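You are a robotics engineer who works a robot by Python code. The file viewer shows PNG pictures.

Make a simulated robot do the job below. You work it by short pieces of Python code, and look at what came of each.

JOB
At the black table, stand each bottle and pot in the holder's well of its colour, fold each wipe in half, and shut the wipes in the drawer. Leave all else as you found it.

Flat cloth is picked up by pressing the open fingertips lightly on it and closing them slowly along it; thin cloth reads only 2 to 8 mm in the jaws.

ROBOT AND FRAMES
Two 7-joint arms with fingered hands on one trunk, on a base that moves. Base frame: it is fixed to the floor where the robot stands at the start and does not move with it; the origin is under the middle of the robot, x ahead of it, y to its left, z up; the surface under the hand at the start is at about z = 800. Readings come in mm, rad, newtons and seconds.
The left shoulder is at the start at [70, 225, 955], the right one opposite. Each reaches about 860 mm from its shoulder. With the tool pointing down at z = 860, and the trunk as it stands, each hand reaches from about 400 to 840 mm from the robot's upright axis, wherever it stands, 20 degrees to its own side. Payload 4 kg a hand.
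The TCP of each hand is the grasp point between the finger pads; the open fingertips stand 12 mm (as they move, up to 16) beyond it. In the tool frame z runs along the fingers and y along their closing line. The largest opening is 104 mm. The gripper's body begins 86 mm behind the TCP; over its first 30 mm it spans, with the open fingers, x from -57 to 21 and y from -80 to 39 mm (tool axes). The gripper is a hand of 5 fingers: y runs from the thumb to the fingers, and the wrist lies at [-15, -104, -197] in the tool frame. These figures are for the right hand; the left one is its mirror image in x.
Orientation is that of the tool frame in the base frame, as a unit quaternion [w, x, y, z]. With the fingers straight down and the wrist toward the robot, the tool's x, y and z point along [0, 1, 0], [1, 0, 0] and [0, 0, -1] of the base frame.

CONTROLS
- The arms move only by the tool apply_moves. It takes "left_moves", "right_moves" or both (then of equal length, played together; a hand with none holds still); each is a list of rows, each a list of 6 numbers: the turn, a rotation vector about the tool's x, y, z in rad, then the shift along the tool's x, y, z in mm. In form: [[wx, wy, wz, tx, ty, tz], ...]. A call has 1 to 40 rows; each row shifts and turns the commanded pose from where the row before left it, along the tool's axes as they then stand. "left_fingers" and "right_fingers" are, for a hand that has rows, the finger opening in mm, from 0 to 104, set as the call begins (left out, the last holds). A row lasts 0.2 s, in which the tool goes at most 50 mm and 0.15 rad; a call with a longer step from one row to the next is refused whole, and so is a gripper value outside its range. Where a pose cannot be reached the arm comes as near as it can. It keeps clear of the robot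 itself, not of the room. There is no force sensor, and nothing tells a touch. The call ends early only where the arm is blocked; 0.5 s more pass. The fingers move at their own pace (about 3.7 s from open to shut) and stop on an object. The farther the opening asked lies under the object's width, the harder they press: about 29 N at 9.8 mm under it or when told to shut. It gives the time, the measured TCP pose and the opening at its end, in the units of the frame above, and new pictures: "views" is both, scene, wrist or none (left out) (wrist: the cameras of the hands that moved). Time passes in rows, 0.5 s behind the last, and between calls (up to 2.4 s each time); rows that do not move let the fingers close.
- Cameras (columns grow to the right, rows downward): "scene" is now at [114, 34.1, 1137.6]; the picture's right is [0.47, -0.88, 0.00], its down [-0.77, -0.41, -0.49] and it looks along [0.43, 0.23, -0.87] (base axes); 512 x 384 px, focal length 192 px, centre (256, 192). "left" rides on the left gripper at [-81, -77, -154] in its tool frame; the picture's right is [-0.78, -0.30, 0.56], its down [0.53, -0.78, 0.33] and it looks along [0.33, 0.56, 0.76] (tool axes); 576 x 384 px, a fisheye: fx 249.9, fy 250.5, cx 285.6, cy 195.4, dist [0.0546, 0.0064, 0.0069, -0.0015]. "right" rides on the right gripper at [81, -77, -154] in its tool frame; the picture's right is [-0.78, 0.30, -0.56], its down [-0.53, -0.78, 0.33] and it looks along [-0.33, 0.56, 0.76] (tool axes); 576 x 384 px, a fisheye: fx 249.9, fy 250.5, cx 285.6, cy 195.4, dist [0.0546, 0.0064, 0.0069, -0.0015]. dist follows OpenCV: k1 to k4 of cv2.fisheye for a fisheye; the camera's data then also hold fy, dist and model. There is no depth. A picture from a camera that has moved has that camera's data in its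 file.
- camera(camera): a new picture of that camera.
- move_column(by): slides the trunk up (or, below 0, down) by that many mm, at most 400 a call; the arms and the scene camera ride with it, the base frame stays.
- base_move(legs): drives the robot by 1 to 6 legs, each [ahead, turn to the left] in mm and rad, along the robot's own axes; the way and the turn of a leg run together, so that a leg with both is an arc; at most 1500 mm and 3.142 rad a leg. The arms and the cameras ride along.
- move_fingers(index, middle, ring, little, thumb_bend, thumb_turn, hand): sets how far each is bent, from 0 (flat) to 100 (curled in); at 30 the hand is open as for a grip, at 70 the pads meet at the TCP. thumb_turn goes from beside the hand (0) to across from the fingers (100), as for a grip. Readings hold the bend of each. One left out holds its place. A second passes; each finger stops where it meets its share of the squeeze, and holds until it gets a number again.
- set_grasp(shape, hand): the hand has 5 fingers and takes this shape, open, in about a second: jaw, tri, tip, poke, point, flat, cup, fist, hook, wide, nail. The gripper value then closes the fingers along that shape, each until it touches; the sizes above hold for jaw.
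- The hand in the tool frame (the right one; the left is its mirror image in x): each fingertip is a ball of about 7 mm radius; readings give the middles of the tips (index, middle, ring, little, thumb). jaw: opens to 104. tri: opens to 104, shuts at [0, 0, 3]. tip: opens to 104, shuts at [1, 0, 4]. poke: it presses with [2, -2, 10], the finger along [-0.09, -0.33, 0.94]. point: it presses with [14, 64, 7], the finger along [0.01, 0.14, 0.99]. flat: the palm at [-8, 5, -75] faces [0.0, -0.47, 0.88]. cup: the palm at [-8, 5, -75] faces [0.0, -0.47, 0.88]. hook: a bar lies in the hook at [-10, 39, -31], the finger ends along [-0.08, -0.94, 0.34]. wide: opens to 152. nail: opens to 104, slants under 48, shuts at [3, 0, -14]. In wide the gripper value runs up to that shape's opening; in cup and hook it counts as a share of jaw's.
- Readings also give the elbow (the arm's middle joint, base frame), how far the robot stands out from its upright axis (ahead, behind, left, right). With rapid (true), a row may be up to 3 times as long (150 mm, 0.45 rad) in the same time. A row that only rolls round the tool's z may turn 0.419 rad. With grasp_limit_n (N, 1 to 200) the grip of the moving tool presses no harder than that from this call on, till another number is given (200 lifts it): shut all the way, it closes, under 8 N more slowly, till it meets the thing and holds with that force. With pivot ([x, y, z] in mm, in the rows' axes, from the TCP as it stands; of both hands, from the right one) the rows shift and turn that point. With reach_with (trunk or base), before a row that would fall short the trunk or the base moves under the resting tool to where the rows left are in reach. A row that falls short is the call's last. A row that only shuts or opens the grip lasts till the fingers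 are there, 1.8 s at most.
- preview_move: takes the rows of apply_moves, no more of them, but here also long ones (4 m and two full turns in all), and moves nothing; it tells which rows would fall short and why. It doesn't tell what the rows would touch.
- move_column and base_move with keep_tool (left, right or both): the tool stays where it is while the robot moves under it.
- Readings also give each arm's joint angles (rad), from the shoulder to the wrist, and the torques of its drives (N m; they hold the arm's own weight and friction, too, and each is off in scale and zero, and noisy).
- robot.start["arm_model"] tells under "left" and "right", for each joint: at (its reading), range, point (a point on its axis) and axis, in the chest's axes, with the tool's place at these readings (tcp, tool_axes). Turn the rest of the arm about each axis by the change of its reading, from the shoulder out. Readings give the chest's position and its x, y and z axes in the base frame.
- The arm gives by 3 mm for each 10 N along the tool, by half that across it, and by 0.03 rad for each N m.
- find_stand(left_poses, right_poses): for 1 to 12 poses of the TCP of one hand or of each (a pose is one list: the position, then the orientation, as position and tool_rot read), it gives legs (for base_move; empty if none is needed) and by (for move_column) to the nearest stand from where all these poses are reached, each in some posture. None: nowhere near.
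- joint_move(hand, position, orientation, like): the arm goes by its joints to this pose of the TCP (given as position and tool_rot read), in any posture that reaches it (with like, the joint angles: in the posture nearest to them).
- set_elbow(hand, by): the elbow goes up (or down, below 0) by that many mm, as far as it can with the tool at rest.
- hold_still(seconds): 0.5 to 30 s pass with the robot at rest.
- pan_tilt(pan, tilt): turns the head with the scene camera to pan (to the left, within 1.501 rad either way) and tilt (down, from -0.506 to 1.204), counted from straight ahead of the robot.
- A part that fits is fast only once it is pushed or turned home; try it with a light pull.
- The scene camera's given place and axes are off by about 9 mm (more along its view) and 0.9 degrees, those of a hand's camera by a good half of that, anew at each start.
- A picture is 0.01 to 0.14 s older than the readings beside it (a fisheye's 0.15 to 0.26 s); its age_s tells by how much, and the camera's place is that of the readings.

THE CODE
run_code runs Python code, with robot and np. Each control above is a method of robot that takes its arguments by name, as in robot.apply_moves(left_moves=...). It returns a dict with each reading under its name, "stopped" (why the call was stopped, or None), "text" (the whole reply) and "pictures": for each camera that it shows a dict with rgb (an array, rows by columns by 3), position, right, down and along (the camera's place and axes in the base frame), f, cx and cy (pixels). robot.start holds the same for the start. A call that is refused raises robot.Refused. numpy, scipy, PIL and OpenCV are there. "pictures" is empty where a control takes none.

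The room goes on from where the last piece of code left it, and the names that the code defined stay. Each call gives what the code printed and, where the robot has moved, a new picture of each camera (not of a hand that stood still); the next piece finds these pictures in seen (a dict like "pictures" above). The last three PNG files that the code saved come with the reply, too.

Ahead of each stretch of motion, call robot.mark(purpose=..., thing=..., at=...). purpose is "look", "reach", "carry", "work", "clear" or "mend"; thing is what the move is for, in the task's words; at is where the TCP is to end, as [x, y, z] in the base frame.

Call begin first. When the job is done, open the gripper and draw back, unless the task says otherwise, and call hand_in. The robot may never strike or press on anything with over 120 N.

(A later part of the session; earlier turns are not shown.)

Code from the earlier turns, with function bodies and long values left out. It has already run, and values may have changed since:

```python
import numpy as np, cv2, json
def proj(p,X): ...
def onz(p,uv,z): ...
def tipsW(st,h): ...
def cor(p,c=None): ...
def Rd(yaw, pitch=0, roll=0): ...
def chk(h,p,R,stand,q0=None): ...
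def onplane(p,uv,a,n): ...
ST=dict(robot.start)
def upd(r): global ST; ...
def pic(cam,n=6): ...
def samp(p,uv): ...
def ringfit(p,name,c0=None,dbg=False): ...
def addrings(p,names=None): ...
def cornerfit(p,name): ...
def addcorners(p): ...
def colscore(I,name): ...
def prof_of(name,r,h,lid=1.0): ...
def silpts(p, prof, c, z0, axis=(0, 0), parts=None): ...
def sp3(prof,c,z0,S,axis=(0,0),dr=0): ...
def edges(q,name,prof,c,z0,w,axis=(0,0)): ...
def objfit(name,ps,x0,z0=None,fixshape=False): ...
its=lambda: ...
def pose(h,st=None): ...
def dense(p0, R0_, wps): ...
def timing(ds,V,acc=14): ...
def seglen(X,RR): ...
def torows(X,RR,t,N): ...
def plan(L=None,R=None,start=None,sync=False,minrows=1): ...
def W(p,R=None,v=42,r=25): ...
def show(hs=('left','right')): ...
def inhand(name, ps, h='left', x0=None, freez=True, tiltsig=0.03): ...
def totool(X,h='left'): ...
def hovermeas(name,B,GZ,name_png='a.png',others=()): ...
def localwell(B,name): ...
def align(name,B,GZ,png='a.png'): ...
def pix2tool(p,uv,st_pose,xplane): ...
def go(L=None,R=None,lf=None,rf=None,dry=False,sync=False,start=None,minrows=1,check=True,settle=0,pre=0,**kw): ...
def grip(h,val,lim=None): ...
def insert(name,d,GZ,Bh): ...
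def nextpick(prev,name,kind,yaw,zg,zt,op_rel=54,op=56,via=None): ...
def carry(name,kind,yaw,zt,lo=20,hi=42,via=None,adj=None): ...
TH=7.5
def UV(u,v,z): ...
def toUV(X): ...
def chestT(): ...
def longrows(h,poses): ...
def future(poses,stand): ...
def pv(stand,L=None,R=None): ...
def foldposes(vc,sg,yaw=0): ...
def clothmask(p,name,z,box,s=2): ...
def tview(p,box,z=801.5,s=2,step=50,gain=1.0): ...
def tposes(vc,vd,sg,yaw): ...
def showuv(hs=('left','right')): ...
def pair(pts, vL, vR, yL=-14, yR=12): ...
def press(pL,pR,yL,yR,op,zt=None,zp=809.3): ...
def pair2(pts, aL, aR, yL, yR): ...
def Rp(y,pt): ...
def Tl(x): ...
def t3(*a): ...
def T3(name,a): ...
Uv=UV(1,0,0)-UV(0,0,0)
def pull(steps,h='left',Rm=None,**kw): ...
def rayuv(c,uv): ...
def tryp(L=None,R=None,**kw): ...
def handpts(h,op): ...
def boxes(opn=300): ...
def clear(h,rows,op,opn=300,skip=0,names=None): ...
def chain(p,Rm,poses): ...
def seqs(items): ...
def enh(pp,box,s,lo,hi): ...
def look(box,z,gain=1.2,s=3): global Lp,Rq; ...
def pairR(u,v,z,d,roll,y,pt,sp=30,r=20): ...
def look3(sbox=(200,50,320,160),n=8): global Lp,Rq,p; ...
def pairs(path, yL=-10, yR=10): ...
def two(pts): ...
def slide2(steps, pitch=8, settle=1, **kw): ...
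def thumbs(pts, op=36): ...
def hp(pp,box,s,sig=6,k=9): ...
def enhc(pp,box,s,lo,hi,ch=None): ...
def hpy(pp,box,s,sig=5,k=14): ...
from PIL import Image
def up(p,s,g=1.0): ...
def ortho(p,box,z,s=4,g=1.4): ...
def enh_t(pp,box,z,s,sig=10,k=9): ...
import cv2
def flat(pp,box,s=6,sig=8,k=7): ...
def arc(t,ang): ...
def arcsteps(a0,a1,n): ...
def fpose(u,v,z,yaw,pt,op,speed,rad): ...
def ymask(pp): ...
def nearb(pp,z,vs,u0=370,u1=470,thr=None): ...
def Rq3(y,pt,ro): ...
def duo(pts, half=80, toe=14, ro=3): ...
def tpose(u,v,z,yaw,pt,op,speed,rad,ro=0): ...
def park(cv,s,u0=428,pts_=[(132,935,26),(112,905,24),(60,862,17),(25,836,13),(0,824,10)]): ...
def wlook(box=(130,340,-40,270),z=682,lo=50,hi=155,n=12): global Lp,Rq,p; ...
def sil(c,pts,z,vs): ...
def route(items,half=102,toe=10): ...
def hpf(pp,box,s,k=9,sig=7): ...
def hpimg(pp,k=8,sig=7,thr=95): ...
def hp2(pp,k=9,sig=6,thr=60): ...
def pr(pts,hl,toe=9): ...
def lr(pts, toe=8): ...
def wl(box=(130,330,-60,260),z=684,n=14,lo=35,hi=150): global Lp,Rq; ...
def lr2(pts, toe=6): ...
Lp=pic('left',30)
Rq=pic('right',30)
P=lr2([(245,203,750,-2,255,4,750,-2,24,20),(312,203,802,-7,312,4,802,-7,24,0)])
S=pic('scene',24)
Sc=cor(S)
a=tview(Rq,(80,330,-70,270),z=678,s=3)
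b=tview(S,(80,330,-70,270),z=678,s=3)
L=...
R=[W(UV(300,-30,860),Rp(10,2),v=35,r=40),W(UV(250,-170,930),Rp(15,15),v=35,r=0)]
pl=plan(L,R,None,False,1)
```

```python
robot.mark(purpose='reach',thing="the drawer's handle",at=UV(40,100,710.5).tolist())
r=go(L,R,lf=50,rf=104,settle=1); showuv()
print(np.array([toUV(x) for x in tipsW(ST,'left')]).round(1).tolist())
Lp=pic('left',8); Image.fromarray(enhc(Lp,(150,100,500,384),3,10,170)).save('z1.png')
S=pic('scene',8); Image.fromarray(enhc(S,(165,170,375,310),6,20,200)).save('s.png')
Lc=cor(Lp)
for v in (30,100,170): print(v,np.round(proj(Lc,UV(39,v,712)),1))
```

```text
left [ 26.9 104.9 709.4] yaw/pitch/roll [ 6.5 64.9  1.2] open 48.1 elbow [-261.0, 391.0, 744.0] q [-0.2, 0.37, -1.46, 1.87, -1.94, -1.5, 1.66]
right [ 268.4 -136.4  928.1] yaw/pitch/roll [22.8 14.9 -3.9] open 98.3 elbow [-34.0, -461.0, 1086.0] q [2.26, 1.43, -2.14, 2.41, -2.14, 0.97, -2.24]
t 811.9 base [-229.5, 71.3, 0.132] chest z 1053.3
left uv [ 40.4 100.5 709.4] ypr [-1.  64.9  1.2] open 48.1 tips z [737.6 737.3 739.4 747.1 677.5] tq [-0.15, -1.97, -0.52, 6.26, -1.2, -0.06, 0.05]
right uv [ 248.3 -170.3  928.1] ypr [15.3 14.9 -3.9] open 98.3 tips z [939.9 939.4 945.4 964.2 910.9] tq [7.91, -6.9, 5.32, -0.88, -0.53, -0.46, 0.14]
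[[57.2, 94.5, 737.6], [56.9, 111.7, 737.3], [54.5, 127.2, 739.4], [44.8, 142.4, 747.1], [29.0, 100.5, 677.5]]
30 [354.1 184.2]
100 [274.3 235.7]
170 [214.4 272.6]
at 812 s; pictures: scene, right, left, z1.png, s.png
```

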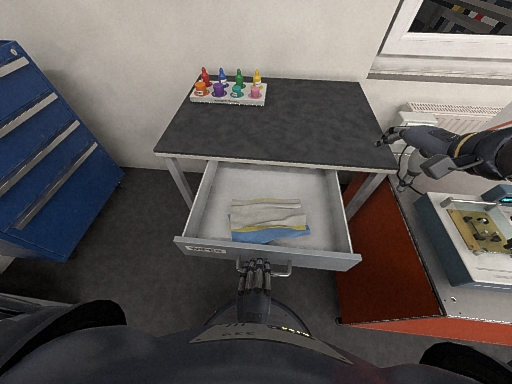

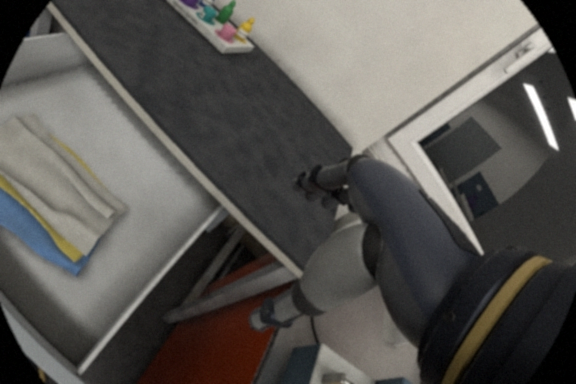

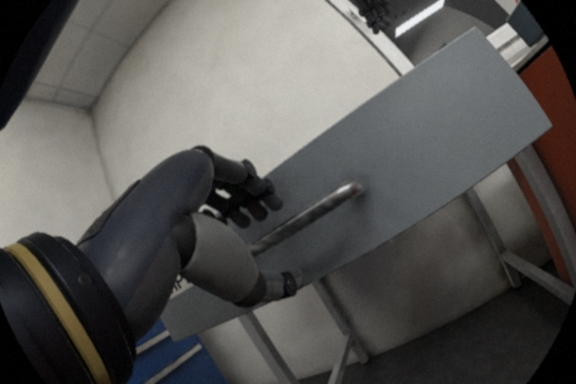

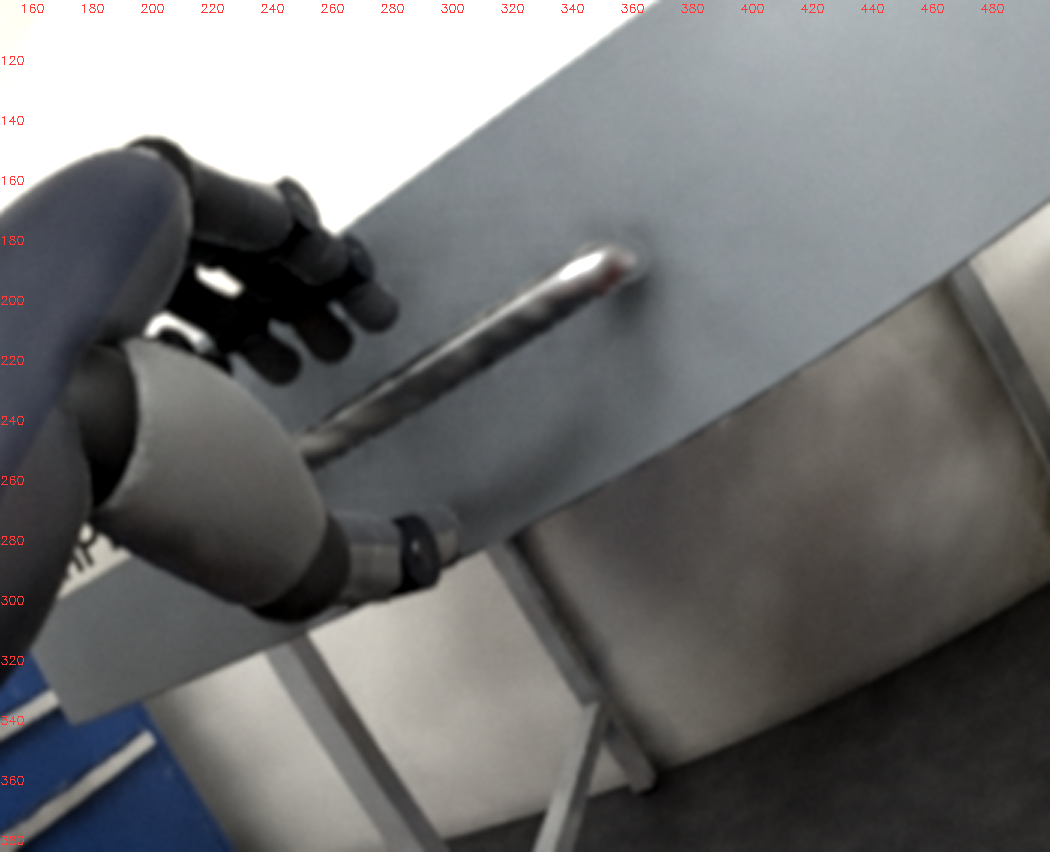

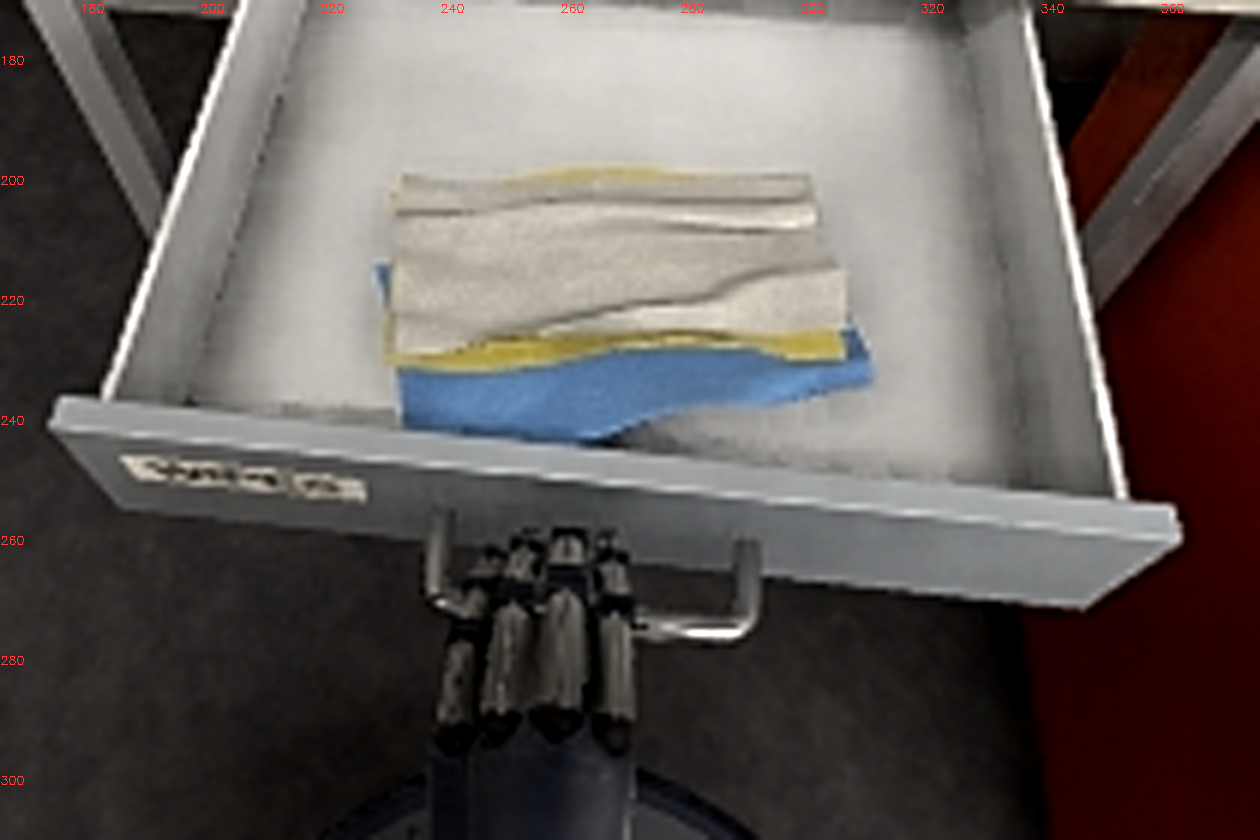

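```python
robot.mark(purpose='work',thing='the drawer: push it shut',at=UV(339,100,710).tolist())
Rm=Rp(0,65)
row=[0,0,0]+(Rm.T@(Uv*-1.5+np.array([0,0,0.4]))).tolist()
r=upd(robot.apply_moves(left_moves=[row,row]+[[0.]*6]*5,left_fingers=0,grasp_limit_n=25)); showuv(['left']); print(ST['left_fingertips'])
assert ST['left_opening']<20
steps=[4,9,15,21,26,28,28,28,28,27,23,18,13,8,4]
print(sum(steps))
pull(steps); print(ST['left_fingertips'])
Lp=pic('left',8); Image.fromarray(enhc(Lp,(150,60,560,384),2.6,10,170)).save('z1.png')
S=pic('scene',8); Image.fromarray(enhc(S,(165,120,375,230),6,20,200)).save('s.png')
```

```text
left uv [ 37.6 101.  710.2] ypr [-1.2 64.9  1.5] open 0.0 tips z [718.2 716.9 721.  726.4 699.6] tq [-1.25, -1.07, -1.26, 5.64, -1.12, -0.06, 0.08]
[[-6.3, 11.2, 5.0], [10.7, 9.5, 4.7], [28.5, 11.8, 0.4], [43.4, 11.7, -12.1], [0.5, -9.9, 3.9]]
280
None
left uv [316.2 100.  709.8] ypr [-2.4 65.   2.9] open 1.6 tips z [713.3 713.4 717.9 720.4 702.3] tq [10.46, -3.1, 4.22, 6.32, -0.78, -0.13, 0.59]
[[-2.5, 5.0, 2.4], [10.9, 5.2, 3.1], [27.8, 8.5, 0.6], [43.5, 5.1, -12.0], [0.4, -7.4, 1.9]]
at 817 s; pictures: scene, left, z1.png, s.png
```

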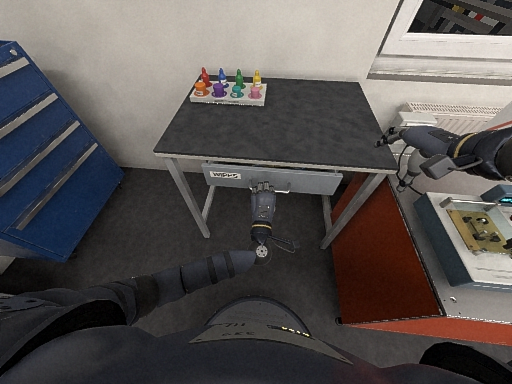

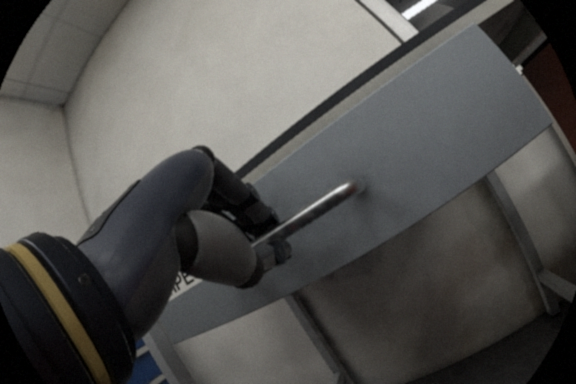

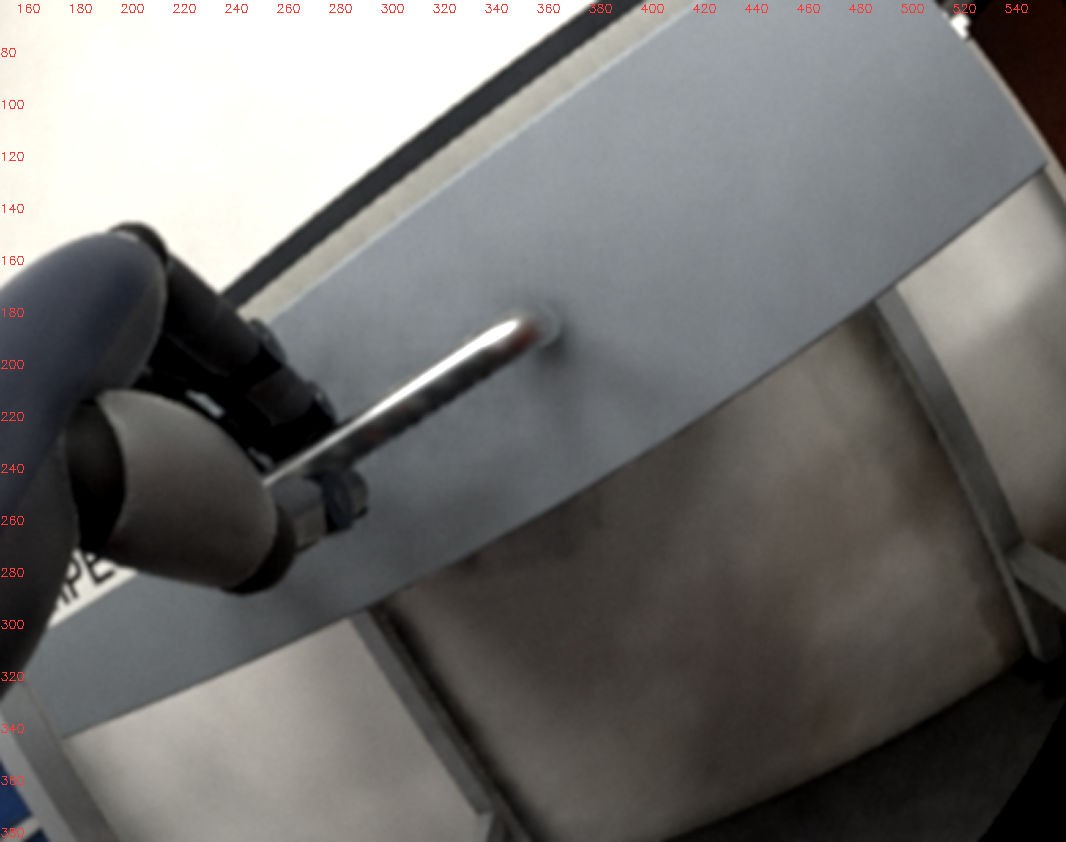

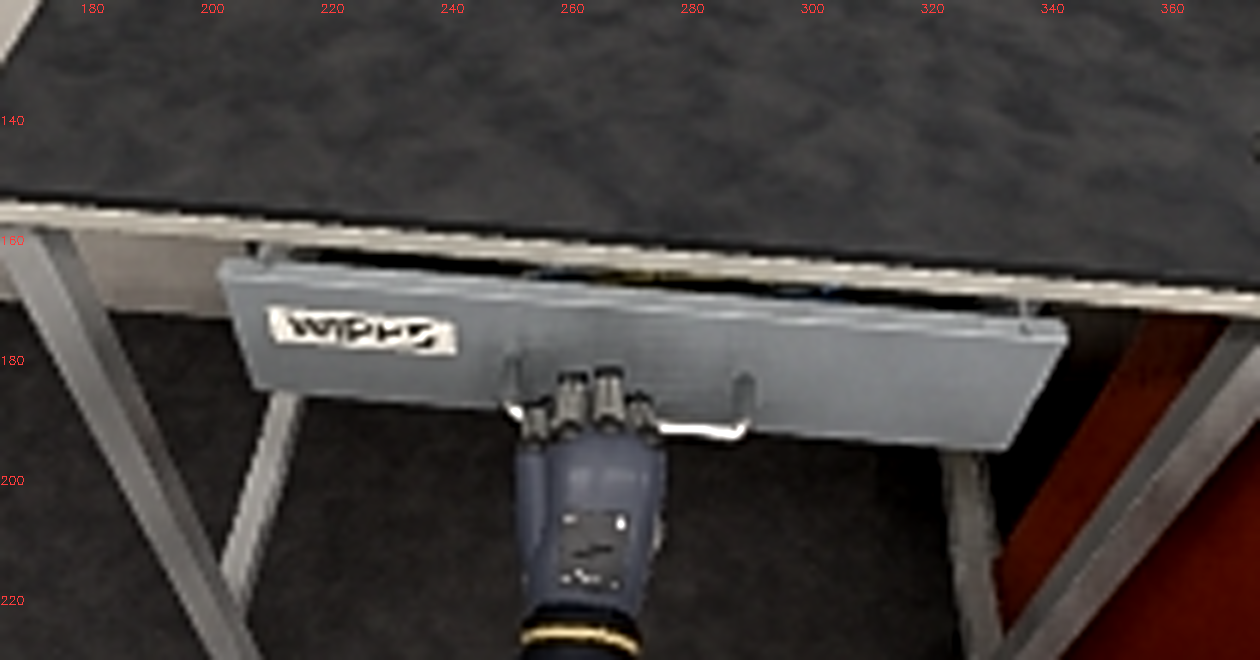

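```python
Sc=cor(S)
print(toUV(onz(Sc,np.array([201,165.5]),766)),toUV(onz(Sc,np.array([342,176.5]),766)))
u0=toUV(pose('left')[0])[0]
steps=[4,6,6,5,4,3,2]; pull(steps); print('lag',u0+sum(steps)-toUV(pose('left')[0])[0],ST['left_fingertips'])
Lp=pic('left',8); Image.fromarray(enhc(Lp,(150,0,576,384),2.4,10,170)).save('z1.png')
S=pic('scene',12); Image.fromarray(enhc(S,(165,120,375,230),6,20,200)).save('s.png')
```

```text
[350.9 340.  766. ] [ 349.9 -138.5  766. ]
None
left uv [345.9 100.1 709.9] ypr [-2.  65.   2.3] open 1.4 tips z [713.4 713.5 717.8 721.3 702.4] tq [12.42, -2.14, 5.14, 7.57, -1.17, -0.59, 0.45]
lag 0.23027182059240658 [[-2.5, 5.0, 2.4], [10.9, 5.2, 3.1], [27.8, 8.5, 0.6], [44.3, 5.5, -13.5], [0.4, -7.4, 1.9]]
at 819 s; pictures: scene, left, z1.png, s.png
```

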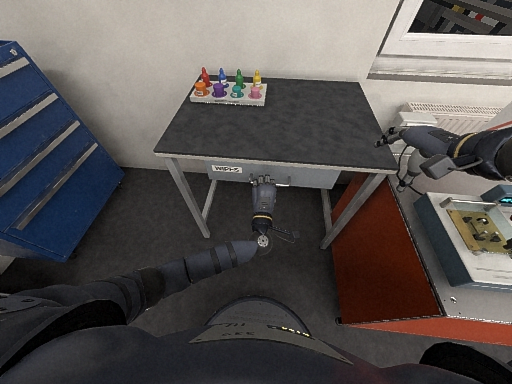

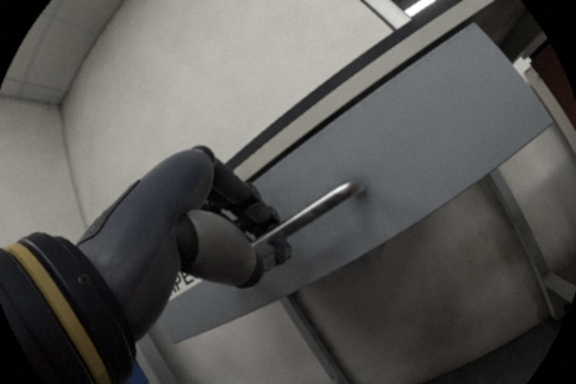

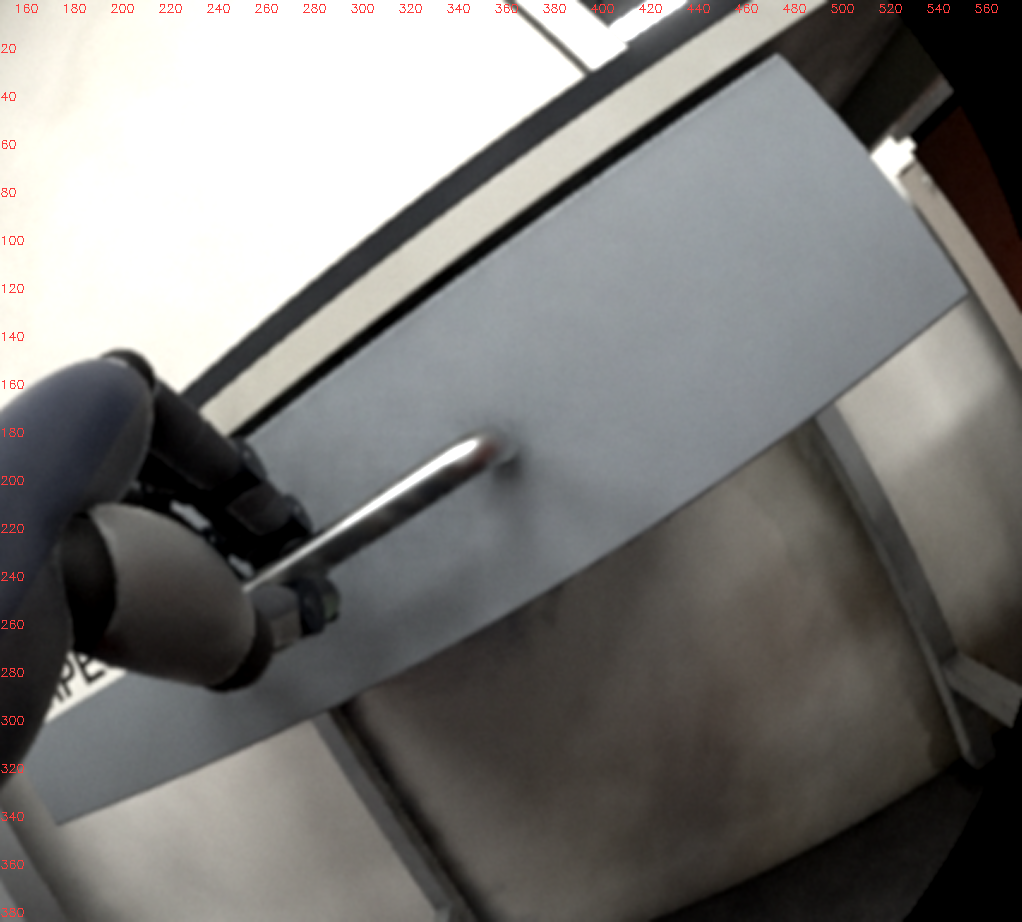

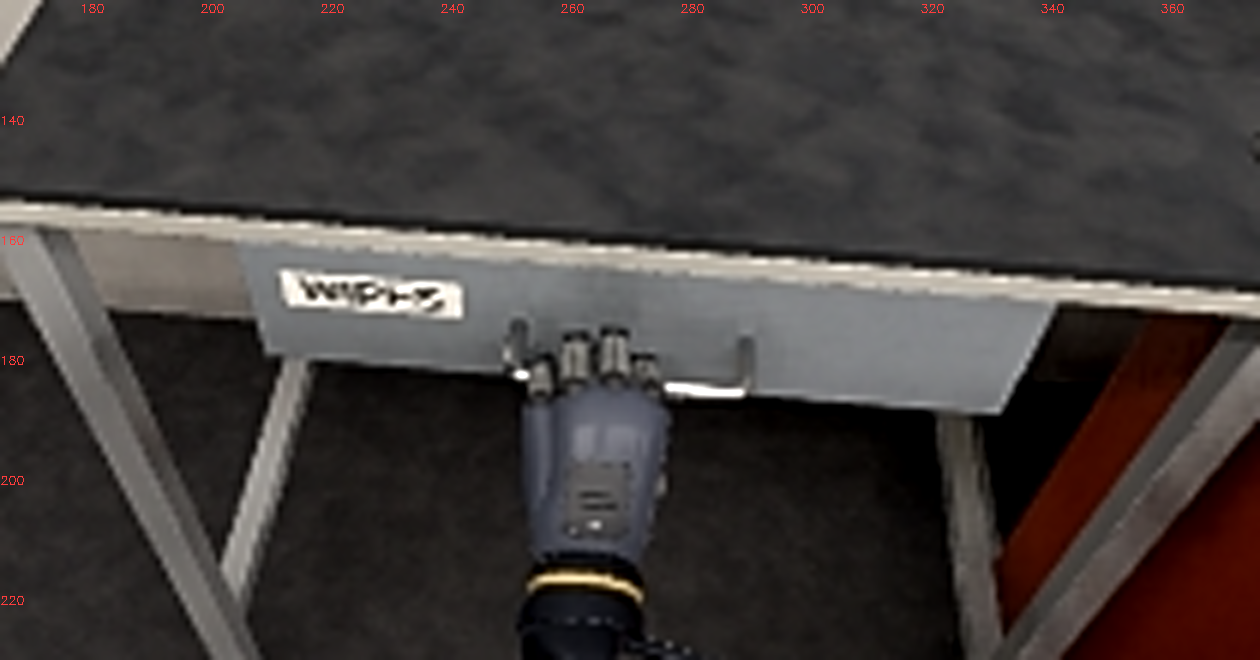

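```python
L1=Lp; u0=toUV(pose('left')[0])[0]
steps=[2,2]; pull(steps); print('lag',u0+sum(steps)-toUV(pose('left')[0])[0],ST['left_fingertips'])
Lp=pic('left',12)
Image.fromarray(np.hstack([enhc(L1,(330,0,576,220),3.4,10,170),enhc(Lp,(330,0,576,220),3.4,10,170)])).save('z1.png')
S2=pic('scene',12); Image.fromarray(np.vstack([enhc(S,(195,150,350,200),9,20,200),enhc(S2,(195,150,350,200),9,20,200)])).save('s.png')
```

```text
None
left uv [347.1 100.5 709.9] ypr [-2.  65.2  2.3] open 1.1 tips z [712.7 712.7 716.4 721.3 700.7] tq [13.7, -3.29, 5.72, 6.32, -0.93, -0.17, 0.5]
lag 2.8441475563787435 [[-3.9, 4.4, 2.8], [10.7, 4.0, 2.3], [28.2, 6.7, 0.2], [44.3, 5.5, -13.5], [0.5, -9.0, 2.4]]
at 819 s; pictures: scene, z1.png, s.png
```

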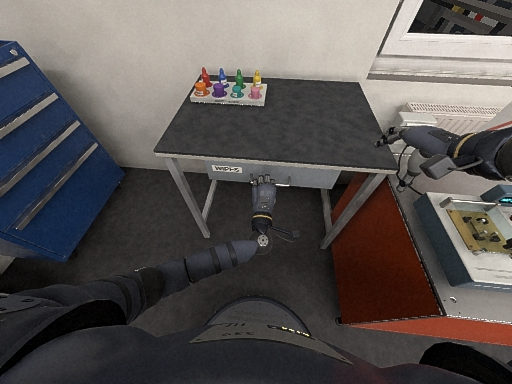

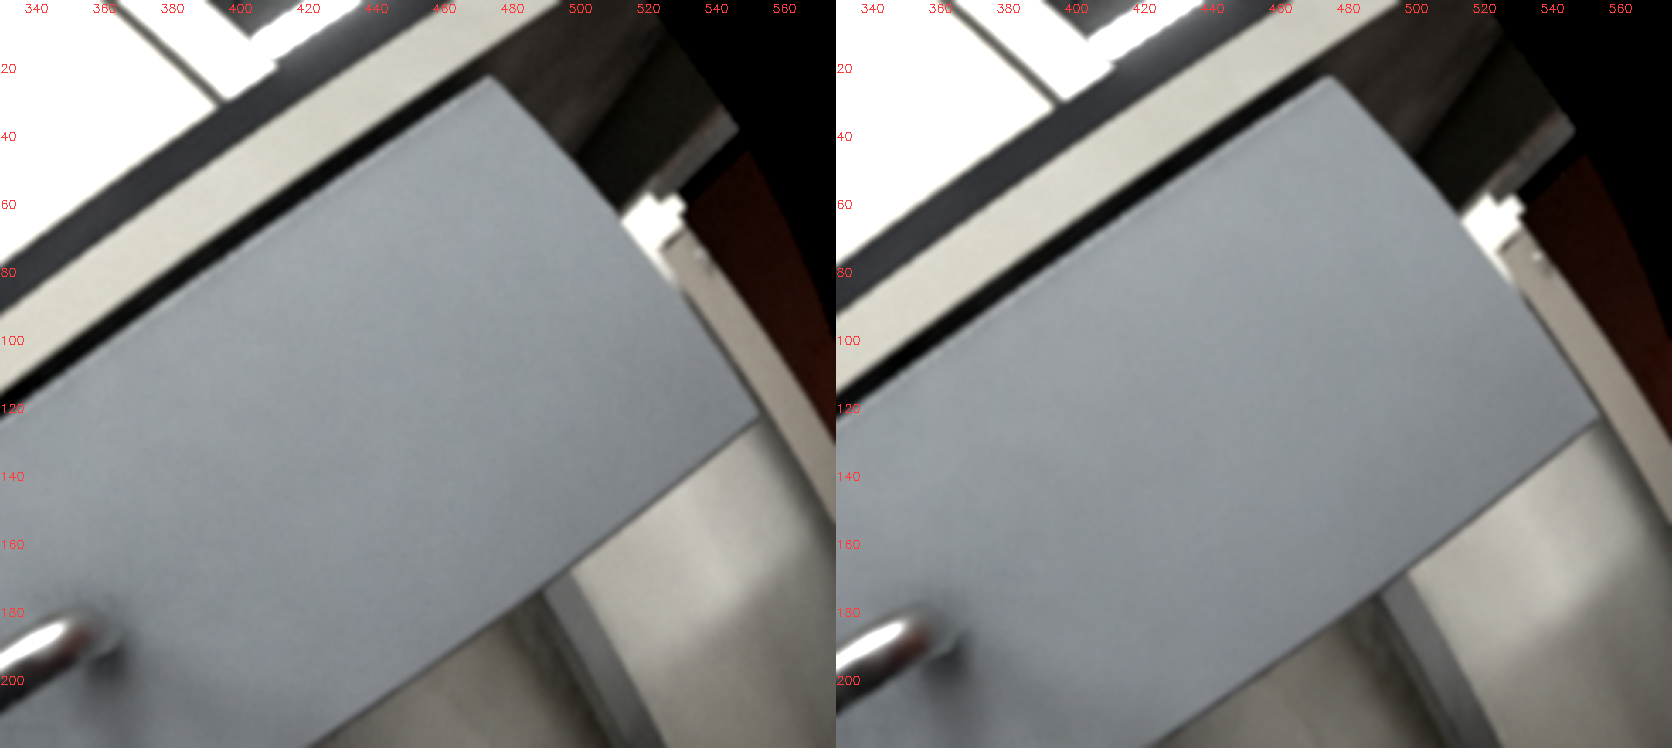

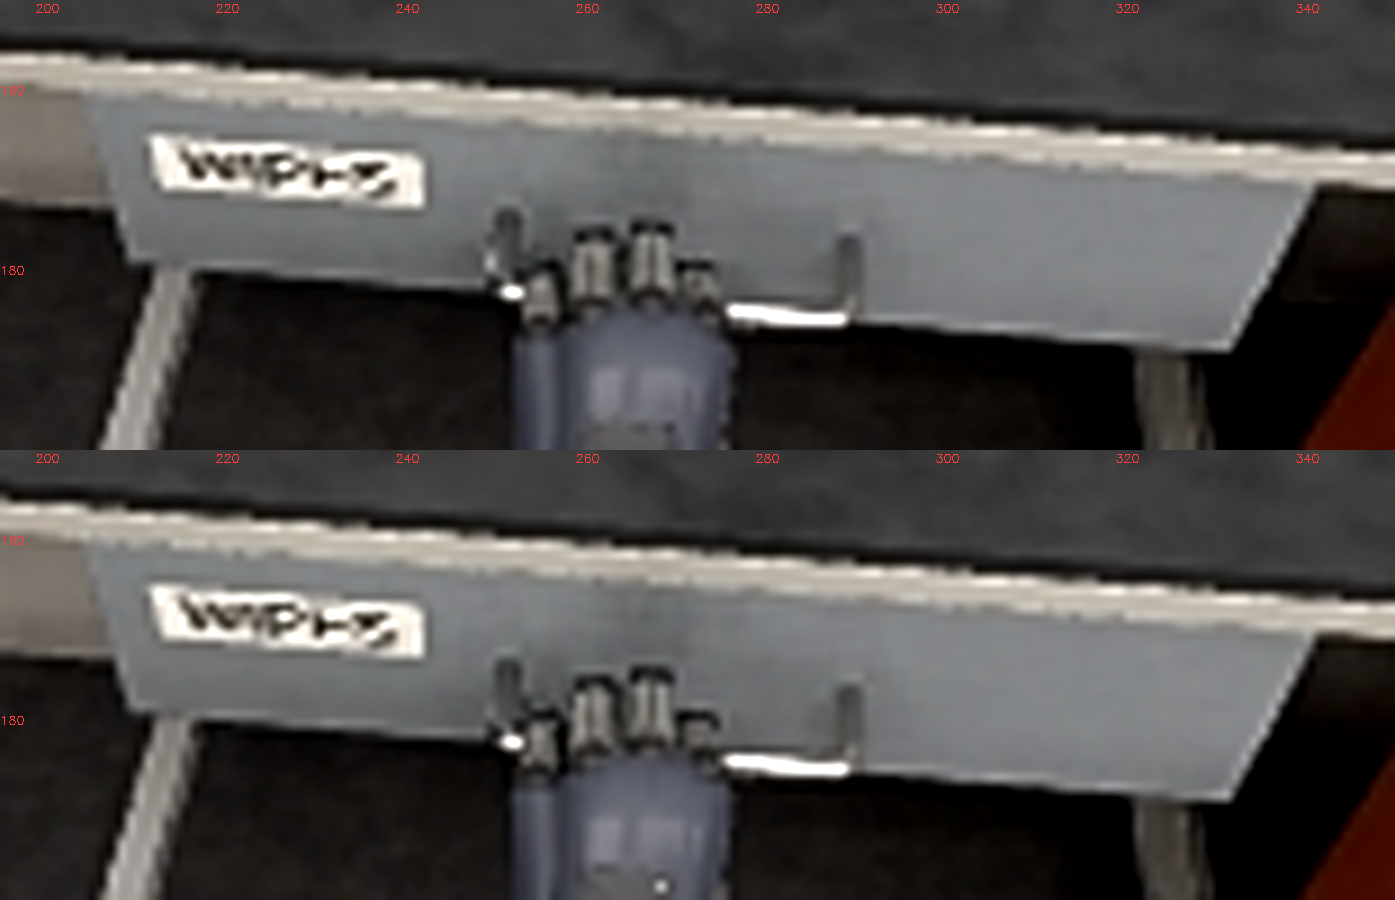

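```python
robot.mark(purpose='clear',thing="the drawer's handle: let go and draw back",at=UV(205,125,785).tolist())
Rm=Rp(0,65)
rows=[[0,0,0]+(Rm.T@(Uv*-2.5)).tolist()]+[[0.]*6]*8+[[0,0,0,0,0,-s] for s in (4,10,17)]+[[0,0,0,-3,1,-24],[0,0,0,-6,3,-28],[0,0,0,-7,3,-28],[0,0,0,-5,2,-22],[0,0,0,-3,1,-14],[0,0,0,-1,0,-7]]
for r_ in rows[-6:]: r_[3]*=-1
print(robot.preview_move(left_moves=rows)['text'][:200])
print(clear('left',rows,55,opn=-2,skip=9),clear('left',rows,90,opn=-2,skip=14))
r=upd(robot.apply_moves(left_moves=rows,left_fingers=90,grasp_limit_n=200)); showuv()
S3=pic('scene',24)
Image.fromarray(np.vstack([enhc(S2,(195,150,350,200),9,20,200),enhc(S3,(195,150,350,200),9,20,200)])).save('s.png')
Image.fromarray(enhc(S3,(180,58,280,112),14,10,255)).save('z1.png')
Image.fromarray(cv2.resize(np.clip(S3['rgb'],0,255).astype(np.uint8),None,fx=2.6,fy=2.6,interpolation=cv2.INTER_CUBIC)).save('z2.png')
```

```text
every row is in reach
left fingertips at the last pose, as now bent (base frame): [[200.0, 148.0, 787.0], [197.0, 163.0, 787.0], [194.0, 180.0, 791.0], [180.0, 194.0, 796.0], [193.0, 152.0, 776.0]]
{'front': (12.5, 9, [-6.0, 36.0, 4.0]), 'handle': (15.0, 9, [-6.0, 36.0, 4.0]), 'table': (24.8, 9, [28.0, 36.0, 4.0])} {}
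left uv [213.  124.9 784.8] ypr [-0.7 65.1  0.7] open 89.1 tips z [830.3 831.2 833.6 838.4 735.3] tq [5.22, -0.46, 2.26, 6.44, -1.21, 0.09, 0.07]
right uv [ 248.4 -170.6  928.3] ypr [15.3 14.9 -3.9] open 98.3 tips z [940.1 939.6 945.6 964.4 911.1] tq [7.76, -6.05, 5.46, -0.2, -0.64, -0.57, 0.2]
at 823 s; pictures: scene, left, s.png, z1.png, z2.png
```

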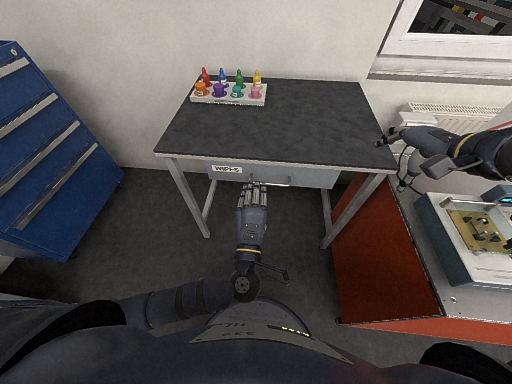

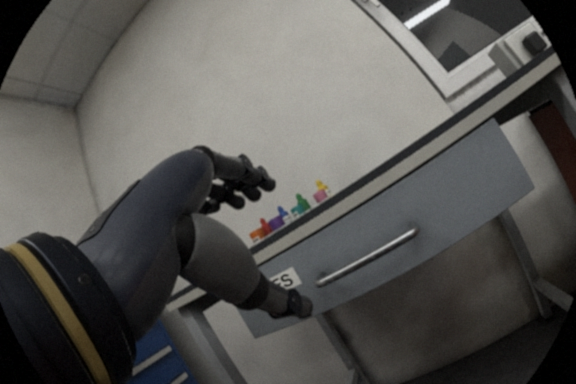

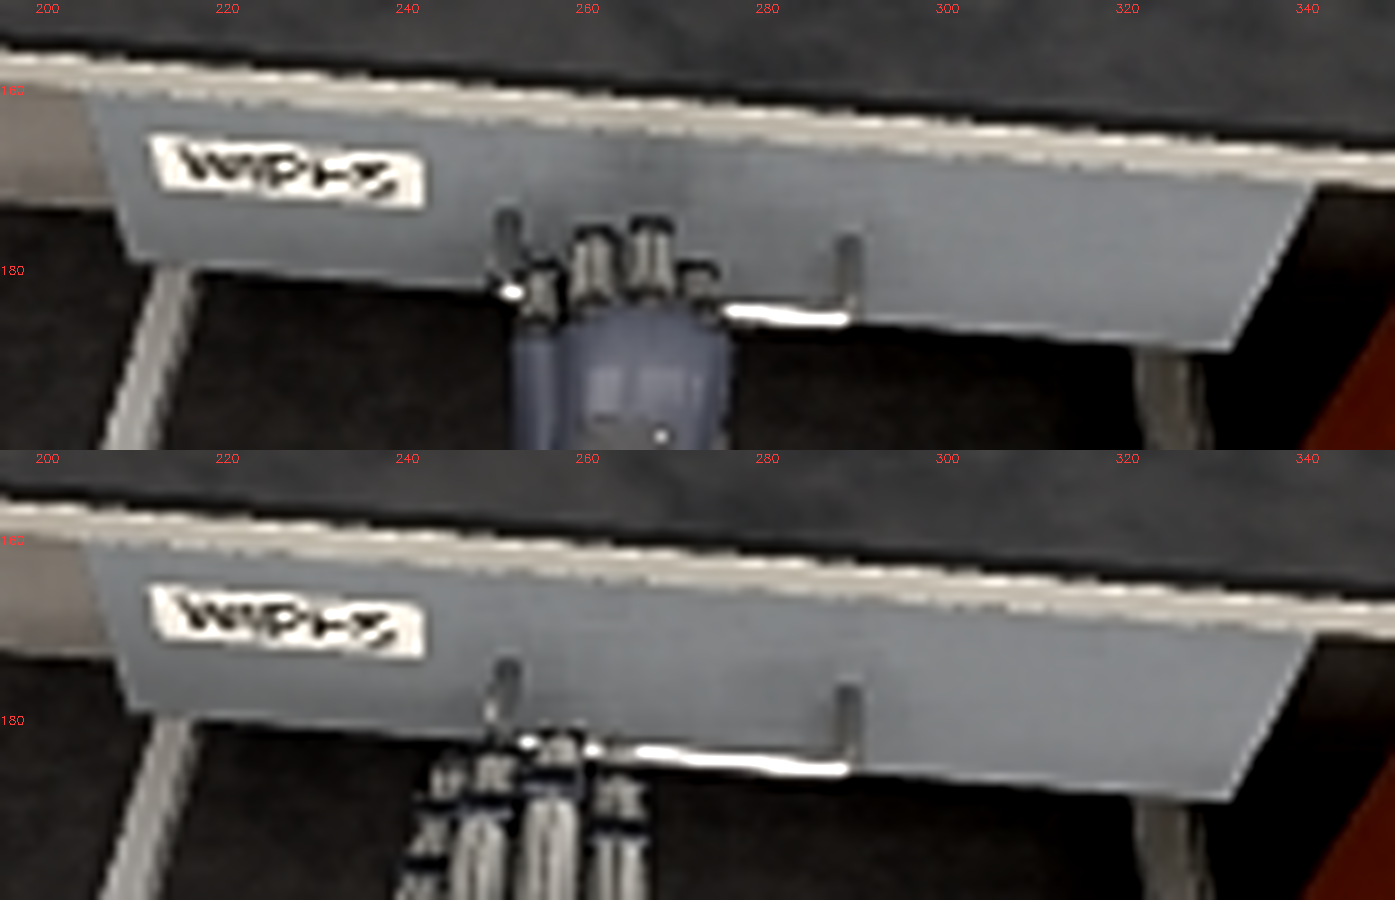

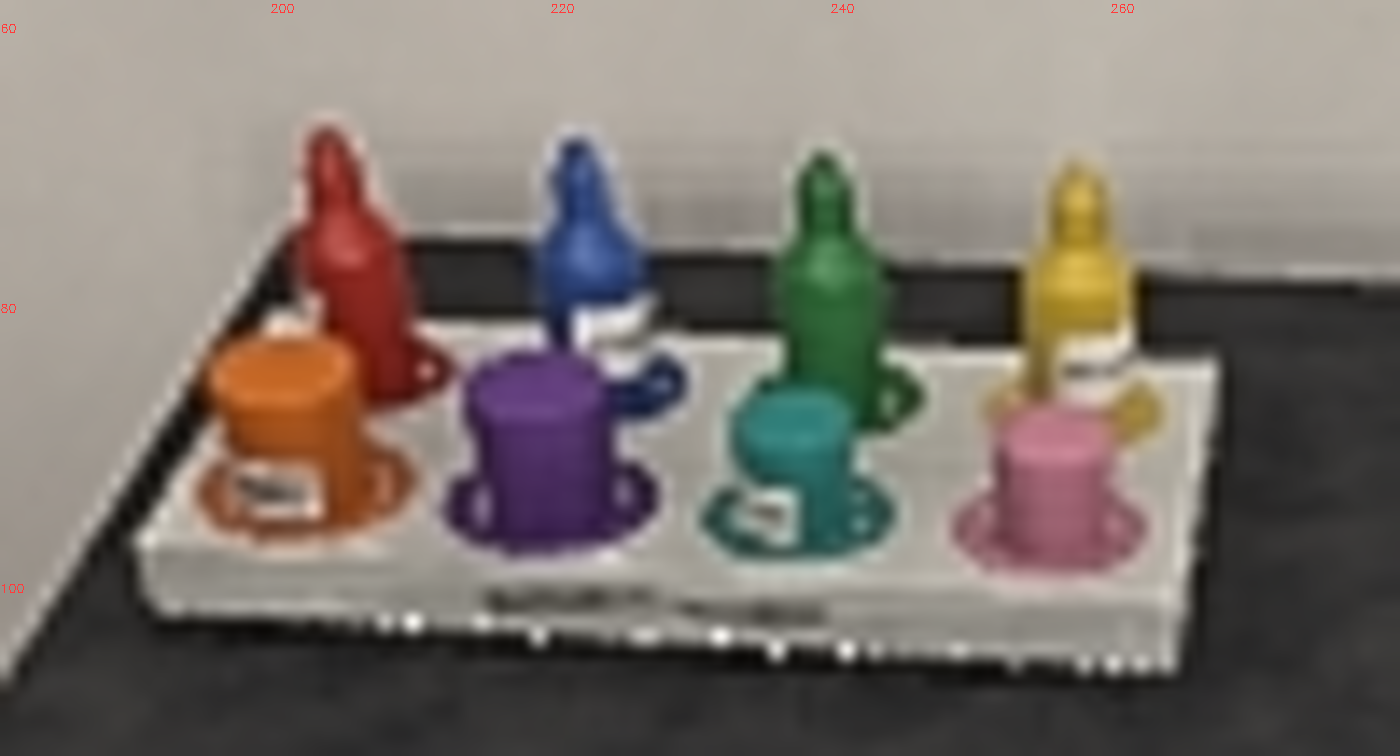

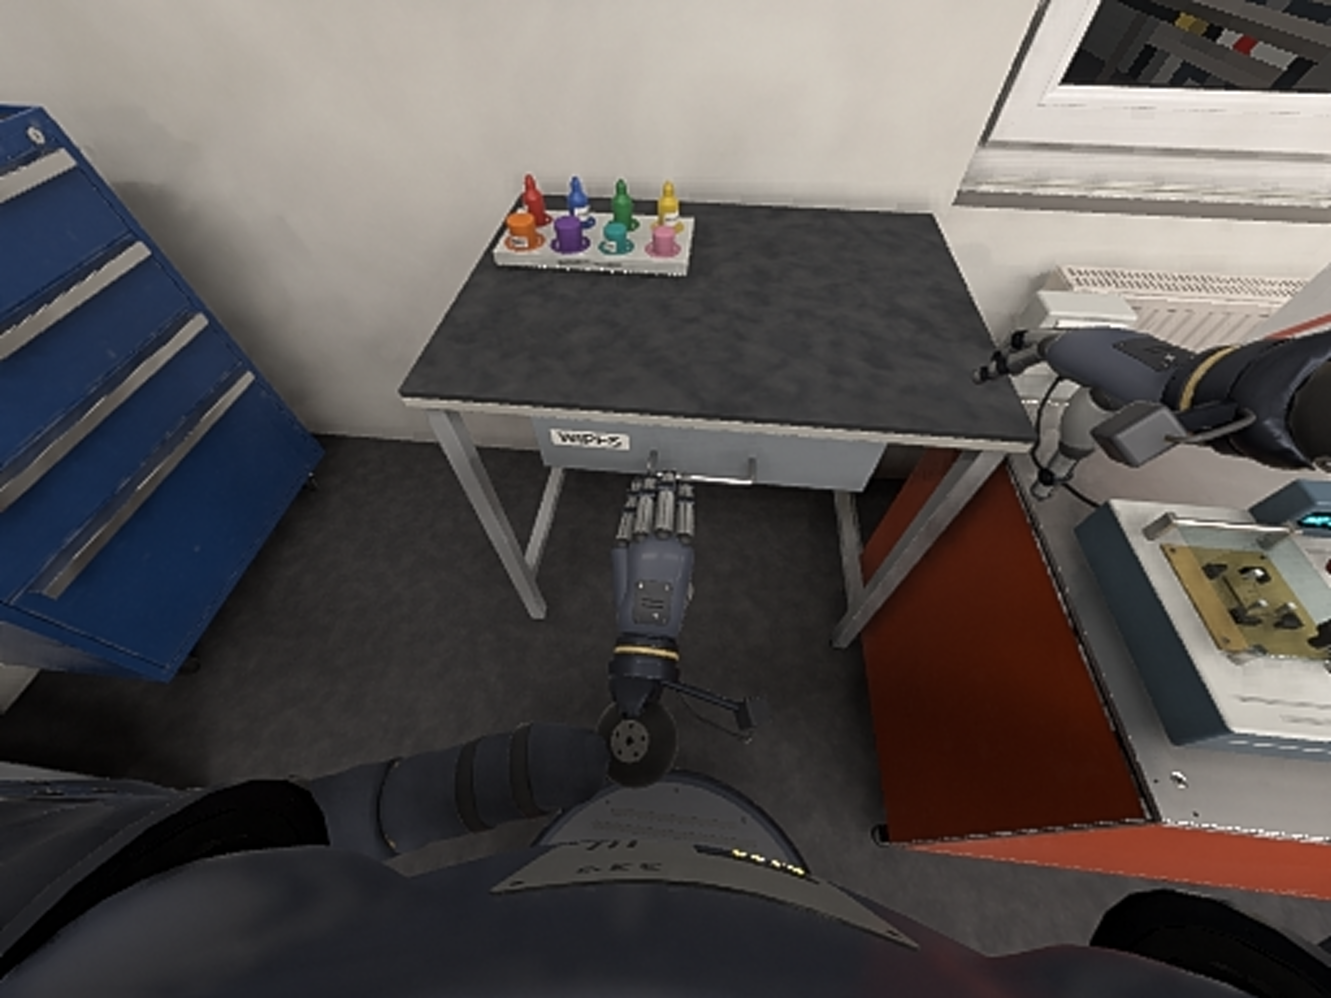

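Request:
hand_in()

```text
Handed in.
```

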